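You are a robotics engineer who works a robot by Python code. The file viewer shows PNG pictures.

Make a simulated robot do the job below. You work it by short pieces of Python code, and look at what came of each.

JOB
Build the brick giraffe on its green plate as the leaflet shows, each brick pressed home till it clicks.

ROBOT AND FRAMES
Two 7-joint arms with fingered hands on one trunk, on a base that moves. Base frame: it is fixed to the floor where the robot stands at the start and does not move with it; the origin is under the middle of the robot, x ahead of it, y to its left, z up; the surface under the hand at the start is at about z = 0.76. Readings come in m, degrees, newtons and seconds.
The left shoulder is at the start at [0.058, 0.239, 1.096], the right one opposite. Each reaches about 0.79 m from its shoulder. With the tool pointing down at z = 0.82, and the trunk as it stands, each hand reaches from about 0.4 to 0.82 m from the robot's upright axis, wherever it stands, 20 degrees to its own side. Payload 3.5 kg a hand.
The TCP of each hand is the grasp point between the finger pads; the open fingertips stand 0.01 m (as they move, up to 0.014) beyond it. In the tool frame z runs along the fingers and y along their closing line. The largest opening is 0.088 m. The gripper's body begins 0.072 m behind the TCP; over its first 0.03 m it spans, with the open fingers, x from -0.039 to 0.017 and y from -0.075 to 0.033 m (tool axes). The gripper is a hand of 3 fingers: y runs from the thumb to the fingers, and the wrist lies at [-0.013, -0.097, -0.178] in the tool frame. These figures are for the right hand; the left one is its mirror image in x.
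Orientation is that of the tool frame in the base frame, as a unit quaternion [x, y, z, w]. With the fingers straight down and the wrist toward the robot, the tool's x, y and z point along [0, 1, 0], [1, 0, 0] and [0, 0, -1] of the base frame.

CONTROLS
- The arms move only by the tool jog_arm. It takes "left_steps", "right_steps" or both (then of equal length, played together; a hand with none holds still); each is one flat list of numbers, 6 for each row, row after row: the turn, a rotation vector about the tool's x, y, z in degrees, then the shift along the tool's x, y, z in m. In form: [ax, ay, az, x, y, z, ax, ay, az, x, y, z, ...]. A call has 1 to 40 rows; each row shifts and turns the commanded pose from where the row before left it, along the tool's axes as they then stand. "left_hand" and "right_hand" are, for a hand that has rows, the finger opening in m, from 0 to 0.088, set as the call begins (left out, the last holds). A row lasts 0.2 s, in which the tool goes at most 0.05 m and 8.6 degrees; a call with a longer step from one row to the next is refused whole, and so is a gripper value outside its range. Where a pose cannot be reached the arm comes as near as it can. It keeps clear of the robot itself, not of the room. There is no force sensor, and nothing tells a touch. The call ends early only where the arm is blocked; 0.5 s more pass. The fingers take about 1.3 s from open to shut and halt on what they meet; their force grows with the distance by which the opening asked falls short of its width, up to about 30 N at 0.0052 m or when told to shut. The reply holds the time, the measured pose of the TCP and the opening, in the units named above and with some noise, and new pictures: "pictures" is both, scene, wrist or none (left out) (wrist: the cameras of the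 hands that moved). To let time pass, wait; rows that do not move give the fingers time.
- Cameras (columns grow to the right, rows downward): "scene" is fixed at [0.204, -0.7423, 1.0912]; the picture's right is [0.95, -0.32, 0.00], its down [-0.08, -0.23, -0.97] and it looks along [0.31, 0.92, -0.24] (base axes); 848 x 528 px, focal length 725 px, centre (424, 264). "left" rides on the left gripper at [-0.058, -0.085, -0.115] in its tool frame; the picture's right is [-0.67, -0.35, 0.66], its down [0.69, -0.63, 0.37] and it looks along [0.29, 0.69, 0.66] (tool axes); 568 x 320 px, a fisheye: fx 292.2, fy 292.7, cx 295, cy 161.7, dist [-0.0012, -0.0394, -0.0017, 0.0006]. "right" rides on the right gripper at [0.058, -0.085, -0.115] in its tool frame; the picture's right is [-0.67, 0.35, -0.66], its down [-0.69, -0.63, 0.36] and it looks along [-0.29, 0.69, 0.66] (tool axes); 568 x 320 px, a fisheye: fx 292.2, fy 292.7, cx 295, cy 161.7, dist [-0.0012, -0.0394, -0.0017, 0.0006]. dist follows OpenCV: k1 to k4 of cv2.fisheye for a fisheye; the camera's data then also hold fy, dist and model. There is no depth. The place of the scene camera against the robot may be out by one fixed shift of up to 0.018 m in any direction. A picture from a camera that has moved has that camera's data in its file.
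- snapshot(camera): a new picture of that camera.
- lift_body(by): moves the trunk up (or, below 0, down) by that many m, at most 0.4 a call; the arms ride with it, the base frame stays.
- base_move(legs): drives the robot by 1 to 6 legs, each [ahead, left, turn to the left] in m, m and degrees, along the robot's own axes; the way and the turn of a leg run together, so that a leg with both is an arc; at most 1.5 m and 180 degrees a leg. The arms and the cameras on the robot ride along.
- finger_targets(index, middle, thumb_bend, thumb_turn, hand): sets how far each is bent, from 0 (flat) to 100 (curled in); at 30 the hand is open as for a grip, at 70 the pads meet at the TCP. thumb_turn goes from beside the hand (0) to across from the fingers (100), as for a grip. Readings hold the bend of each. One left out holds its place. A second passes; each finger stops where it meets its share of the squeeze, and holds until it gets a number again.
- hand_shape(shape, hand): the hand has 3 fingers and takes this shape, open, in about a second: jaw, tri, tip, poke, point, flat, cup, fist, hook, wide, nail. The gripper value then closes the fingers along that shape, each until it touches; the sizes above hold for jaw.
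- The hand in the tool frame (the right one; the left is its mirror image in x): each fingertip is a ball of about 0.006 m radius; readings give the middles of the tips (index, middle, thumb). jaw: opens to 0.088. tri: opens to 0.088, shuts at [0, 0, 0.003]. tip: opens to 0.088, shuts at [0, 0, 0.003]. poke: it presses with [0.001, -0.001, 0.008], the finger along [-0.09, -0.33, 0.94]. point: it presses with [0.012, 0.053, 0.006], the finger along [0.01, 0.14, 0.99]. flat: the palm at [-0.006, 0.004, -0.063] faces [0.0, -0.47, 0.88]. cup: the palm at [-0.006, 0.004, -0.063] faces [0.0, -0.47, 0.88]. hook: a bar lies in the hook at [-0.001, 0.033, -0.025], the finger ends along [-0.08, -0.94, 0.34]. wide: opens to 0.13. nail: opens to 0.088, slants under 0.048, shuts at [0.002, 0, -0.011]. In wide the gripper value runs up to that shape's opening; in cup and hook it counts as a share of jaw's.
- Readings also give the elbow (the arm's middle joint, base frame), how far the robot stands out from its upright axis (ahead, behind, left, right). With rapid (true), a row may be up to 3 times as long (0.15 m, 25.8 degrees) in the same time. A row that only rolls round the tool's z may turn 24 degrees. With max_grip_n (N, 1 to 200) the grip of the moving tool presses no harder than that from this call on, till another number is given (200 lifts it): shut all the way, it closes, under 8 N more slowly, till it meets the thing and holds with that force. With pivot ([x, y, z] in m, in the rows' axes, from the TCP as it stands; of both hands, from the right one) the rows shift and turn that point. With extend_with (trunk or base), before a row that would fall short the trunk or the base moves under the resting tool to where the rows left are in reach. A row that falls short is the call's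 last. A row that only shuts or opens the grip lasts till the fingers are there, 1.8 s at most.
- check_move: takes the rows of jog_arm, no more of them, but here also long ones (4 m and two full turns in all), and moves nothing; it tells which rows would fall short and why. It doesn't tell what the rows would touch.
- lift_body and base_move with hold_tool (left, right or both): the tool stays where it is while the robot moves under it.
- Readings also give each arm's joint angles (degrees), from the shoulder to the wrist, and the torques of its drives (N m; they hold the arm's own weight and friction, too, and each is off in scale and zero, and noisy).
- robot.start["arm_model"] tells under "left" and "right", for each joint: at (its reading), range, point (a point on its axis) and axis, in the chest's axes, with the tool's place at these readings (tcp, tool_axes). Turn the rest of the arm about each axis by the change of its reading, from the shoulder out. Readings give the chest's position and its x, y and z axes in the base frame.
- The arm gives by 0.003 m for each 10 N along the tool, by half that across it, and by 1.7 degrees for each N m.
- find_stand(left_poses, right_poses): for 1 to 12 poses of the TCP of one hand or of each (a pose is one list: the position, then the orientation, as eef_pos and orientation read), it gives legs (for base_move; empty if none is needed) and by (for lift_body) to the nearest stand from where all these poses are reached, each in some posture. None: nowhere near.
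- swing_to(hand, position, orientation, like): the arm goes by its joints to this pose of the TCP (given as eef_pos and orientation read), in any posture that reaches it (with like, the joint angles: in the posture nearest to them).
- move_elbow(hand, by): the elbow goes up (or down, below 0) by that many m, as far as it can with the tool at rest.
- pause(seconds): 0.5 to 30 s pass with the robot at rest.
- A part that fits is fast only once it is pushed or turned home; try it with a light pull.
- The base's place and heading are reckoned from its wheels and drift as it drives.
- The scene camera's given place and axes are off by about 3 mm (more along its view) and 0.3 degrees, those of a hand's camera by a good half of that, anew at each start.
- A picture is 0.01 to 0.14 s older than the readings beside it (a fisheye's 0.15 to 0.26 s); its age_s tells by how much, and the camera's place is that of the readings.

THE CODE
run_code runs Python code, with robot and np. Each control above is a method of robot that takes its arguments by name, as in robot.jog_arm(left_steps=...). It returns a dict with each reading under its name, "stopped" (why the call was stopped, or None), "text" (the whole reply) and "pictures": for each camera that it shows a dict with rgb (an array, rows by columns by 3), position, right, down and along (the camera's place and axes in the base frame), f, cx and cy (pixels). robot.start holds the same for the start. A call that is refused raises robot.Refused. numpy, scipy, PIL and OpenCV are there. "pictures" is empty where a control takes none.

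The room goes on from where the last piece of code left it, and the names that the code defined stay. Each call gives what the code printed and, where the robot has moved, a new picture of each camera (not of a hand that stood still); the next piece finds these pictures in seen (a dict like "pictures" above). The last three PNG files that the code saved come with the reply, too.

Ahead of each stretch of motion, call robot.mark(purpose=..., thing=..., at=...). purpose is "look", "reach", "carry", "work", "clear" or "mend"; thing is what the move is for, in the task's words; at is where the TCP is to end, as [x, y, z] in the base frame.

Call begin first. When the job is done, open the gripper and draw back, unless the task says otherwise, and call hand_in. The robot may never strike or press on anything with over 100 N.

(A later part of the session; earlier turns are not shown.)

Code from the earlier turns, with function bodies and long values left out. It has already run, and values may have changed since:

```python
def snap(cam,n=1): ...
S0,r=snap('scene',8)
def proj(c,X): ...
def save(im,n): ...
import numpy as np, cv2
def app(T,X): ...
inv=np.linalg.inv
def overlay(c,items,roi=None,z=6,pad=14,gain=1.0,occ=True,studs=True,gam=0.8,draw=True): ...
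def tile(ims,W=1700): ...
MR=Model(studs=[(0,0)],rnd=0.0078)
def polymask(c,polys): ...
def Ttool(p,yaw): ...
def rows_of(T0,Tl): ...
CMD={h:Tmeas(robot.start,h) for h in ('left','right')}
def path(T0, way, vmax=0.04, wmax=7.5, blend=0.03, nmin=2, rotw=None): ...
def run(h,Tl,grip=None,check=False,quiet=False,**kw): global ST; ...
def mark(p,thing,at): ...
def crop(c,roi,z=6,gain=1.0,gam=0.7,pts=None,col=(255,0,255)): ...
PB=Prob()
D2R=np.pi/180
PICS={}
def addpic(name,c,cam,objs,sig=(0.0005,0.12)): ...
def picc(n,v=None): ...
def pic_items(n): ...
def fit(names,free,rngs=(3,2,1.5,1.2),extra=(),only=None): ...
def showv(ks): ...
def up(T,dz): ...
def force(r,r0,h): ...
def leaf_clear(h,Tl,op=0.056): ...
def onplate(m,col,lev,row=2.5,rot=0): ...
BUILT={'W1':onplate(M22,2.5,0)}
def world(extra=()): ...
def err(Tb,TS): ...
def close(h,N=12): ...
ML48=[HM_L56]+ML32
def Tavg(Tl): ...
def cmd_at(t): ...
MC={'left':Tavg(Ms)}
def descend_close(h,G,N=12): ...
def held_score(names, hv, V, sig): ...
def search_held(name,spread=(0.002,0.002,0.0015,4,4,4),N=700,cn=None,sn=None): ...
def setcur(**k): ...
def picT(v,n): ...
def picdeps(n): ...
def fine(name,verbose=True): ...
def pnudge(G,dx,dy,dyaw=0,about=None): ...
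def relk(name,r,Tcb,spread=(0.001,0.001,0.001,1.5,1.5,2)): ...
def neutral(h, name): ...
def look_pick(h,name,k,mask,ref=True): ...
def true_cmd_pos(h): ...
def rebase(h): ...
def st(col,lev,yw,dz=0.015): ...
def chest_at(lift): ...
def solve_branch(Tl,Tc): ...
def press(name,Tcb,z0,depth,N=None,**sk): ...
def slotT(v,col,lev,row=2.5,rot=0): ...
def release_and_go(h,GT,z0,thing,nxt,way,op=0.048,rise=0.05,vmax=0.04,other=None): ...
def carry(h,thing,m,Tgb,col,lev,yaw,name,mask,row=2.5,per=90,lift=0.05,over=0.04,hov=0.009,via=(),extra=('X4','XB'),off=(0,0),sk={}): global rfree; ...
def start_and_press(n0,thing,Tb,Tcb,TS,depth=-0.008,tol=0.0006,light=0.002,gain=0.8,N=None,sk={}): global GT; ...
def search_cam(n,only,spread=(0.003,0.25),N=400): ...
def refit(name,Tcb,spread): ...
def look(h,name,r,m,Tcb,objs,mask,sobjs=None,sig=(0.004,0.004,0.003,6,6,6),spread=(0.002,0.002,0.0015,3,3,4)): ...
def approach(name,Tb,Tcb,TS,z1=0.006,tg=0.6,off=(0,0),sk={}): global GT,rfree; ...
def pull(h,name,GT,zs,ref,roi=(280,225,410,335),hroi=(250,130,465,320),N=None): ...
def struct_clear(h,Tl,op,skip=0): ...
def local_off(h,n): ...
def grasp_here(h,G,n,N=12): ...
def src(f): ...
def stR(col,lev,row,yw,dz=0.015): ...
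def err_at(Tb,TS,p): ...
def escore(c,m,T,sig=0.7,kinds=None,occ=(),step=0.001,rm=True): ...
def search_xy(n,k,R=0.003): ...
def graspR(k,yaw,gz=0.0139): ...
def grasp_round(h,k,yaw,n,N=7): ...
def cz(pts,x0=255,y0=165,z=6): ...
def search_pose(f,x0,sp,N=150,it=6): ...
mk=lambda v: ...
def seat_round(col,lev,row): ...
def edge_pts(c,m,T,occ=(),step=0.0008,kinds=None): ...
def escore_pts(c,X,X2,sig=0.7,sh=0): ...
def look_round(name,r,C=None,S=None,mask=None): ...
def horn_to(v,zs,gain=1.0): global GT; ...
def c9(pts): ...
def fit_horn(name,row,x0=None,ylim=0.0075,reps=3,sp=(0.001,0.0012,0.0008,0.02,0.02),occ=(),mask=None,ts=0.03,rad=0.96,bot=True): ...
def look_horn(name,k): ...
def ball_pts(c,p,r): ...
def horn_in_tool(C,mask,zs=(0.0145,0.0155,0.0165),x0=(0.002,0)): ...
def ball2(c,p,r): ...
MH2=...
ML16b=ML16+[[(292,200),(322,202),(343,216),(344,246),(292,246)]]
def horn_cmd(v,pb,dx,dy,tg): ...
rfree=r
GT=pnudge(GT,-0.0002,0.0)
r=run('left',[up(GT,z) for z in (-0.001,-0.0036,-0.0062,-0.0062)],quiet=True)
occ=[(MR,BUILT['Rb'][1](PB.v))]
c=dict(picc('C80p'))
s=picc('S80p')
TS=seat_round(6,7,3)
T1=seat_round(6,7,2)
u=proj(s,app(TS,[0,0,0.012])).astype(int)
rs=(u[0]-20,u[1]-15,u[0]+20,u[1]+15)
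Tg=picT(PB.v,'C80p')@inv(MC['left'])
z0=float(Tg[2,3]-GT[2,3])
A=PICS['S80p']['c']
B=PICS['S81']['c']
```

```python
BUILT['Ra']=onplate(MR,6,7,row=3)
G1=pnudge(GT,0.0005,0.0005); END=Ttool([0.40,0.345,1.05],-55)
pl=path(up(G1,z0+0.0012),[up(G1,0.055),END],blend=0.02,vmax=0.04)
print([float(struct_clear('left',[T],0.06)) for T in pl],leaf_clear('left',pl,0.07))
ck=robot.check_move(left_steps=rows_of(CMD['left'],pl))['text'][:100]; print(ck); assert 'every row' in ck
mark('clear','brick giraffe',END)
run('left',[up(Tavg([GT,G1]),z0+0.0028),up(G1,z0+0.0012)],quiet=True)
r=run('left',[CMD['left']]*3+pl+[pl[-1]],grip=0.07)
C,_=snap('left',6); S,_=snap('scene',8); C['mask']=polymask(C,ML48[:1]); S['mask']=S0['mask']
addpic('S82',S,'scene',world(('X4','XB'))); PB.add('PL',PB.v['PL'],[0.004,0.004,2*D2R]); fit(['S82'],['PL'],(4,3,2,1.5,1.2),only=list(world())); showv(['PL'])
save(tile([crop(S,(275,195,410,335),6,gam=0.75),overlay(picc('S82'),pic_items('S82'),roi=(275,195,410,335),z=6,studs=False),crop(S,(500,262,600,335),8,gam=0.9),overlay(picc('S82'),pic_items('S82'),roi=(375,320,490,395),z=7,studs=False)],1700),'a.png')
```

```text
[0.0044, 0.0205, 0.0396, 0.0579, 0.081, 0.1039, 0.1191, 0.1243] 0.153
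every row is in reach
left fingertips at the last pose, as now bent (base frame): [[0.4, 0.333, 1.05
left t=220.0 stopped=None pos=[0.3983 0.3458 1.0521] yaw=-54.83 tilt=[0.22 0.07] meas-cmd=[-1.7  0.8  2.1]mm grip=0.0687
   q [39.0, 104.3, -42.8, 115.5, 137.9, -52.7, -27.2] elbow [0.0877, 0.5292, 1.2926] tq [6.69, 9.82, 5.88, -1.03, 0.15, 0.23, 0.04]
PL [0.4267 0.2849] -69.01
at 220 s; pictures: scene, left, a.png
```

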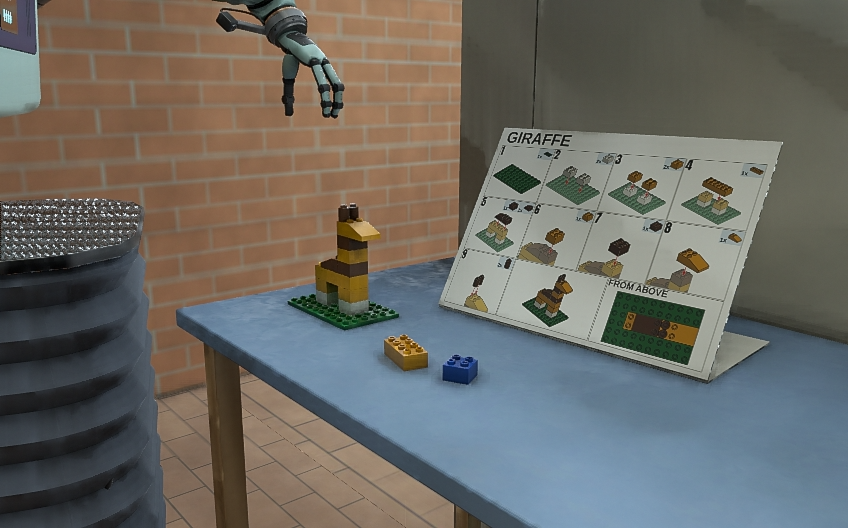

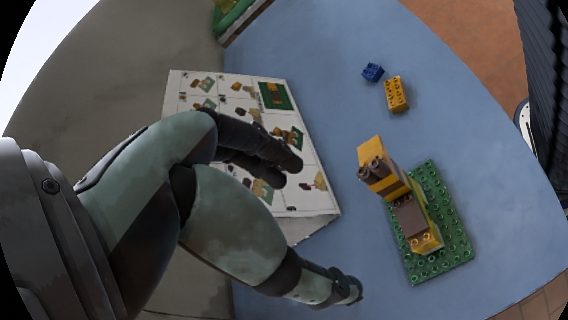

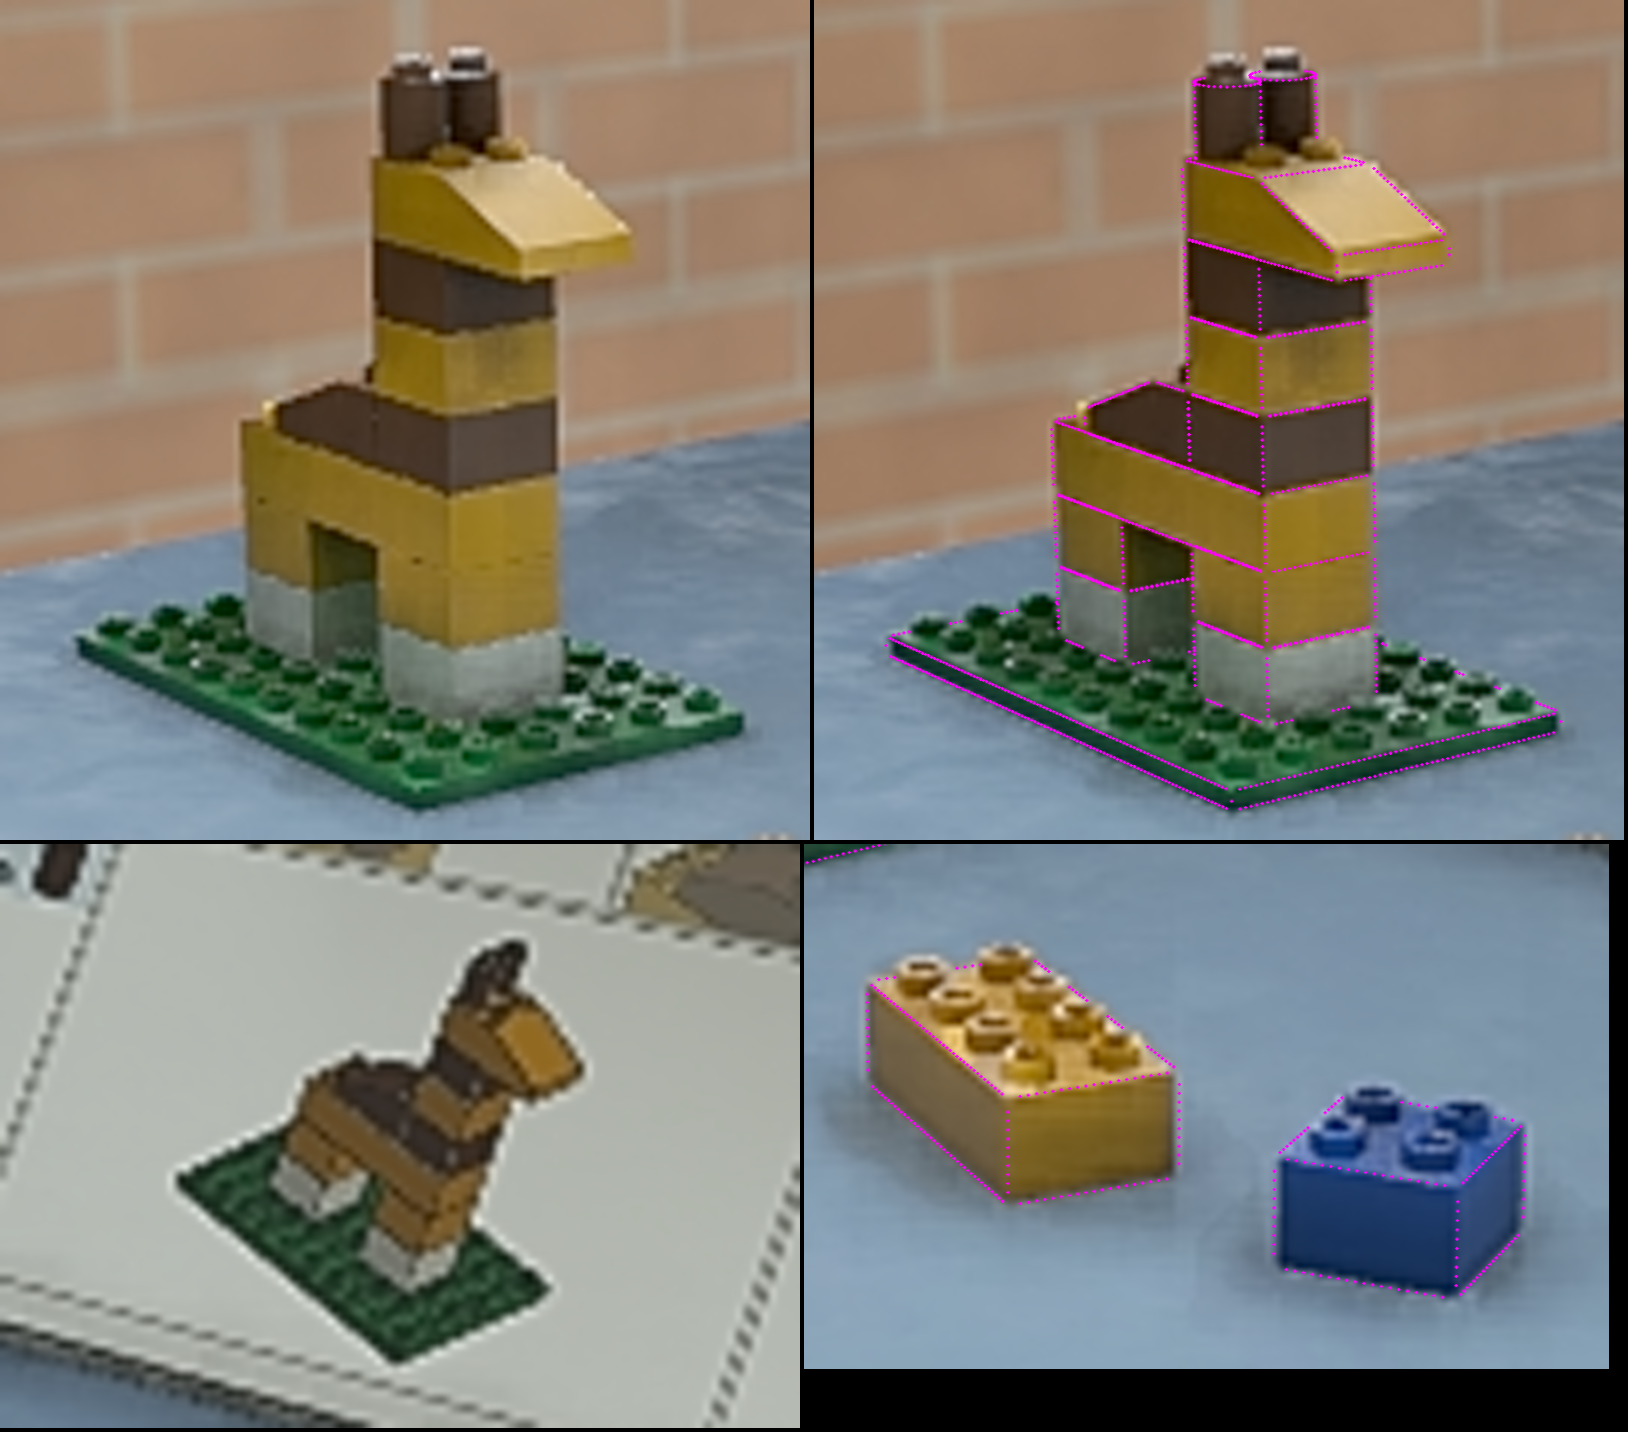

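Request:
hand_in()

```text
Handed in.
```

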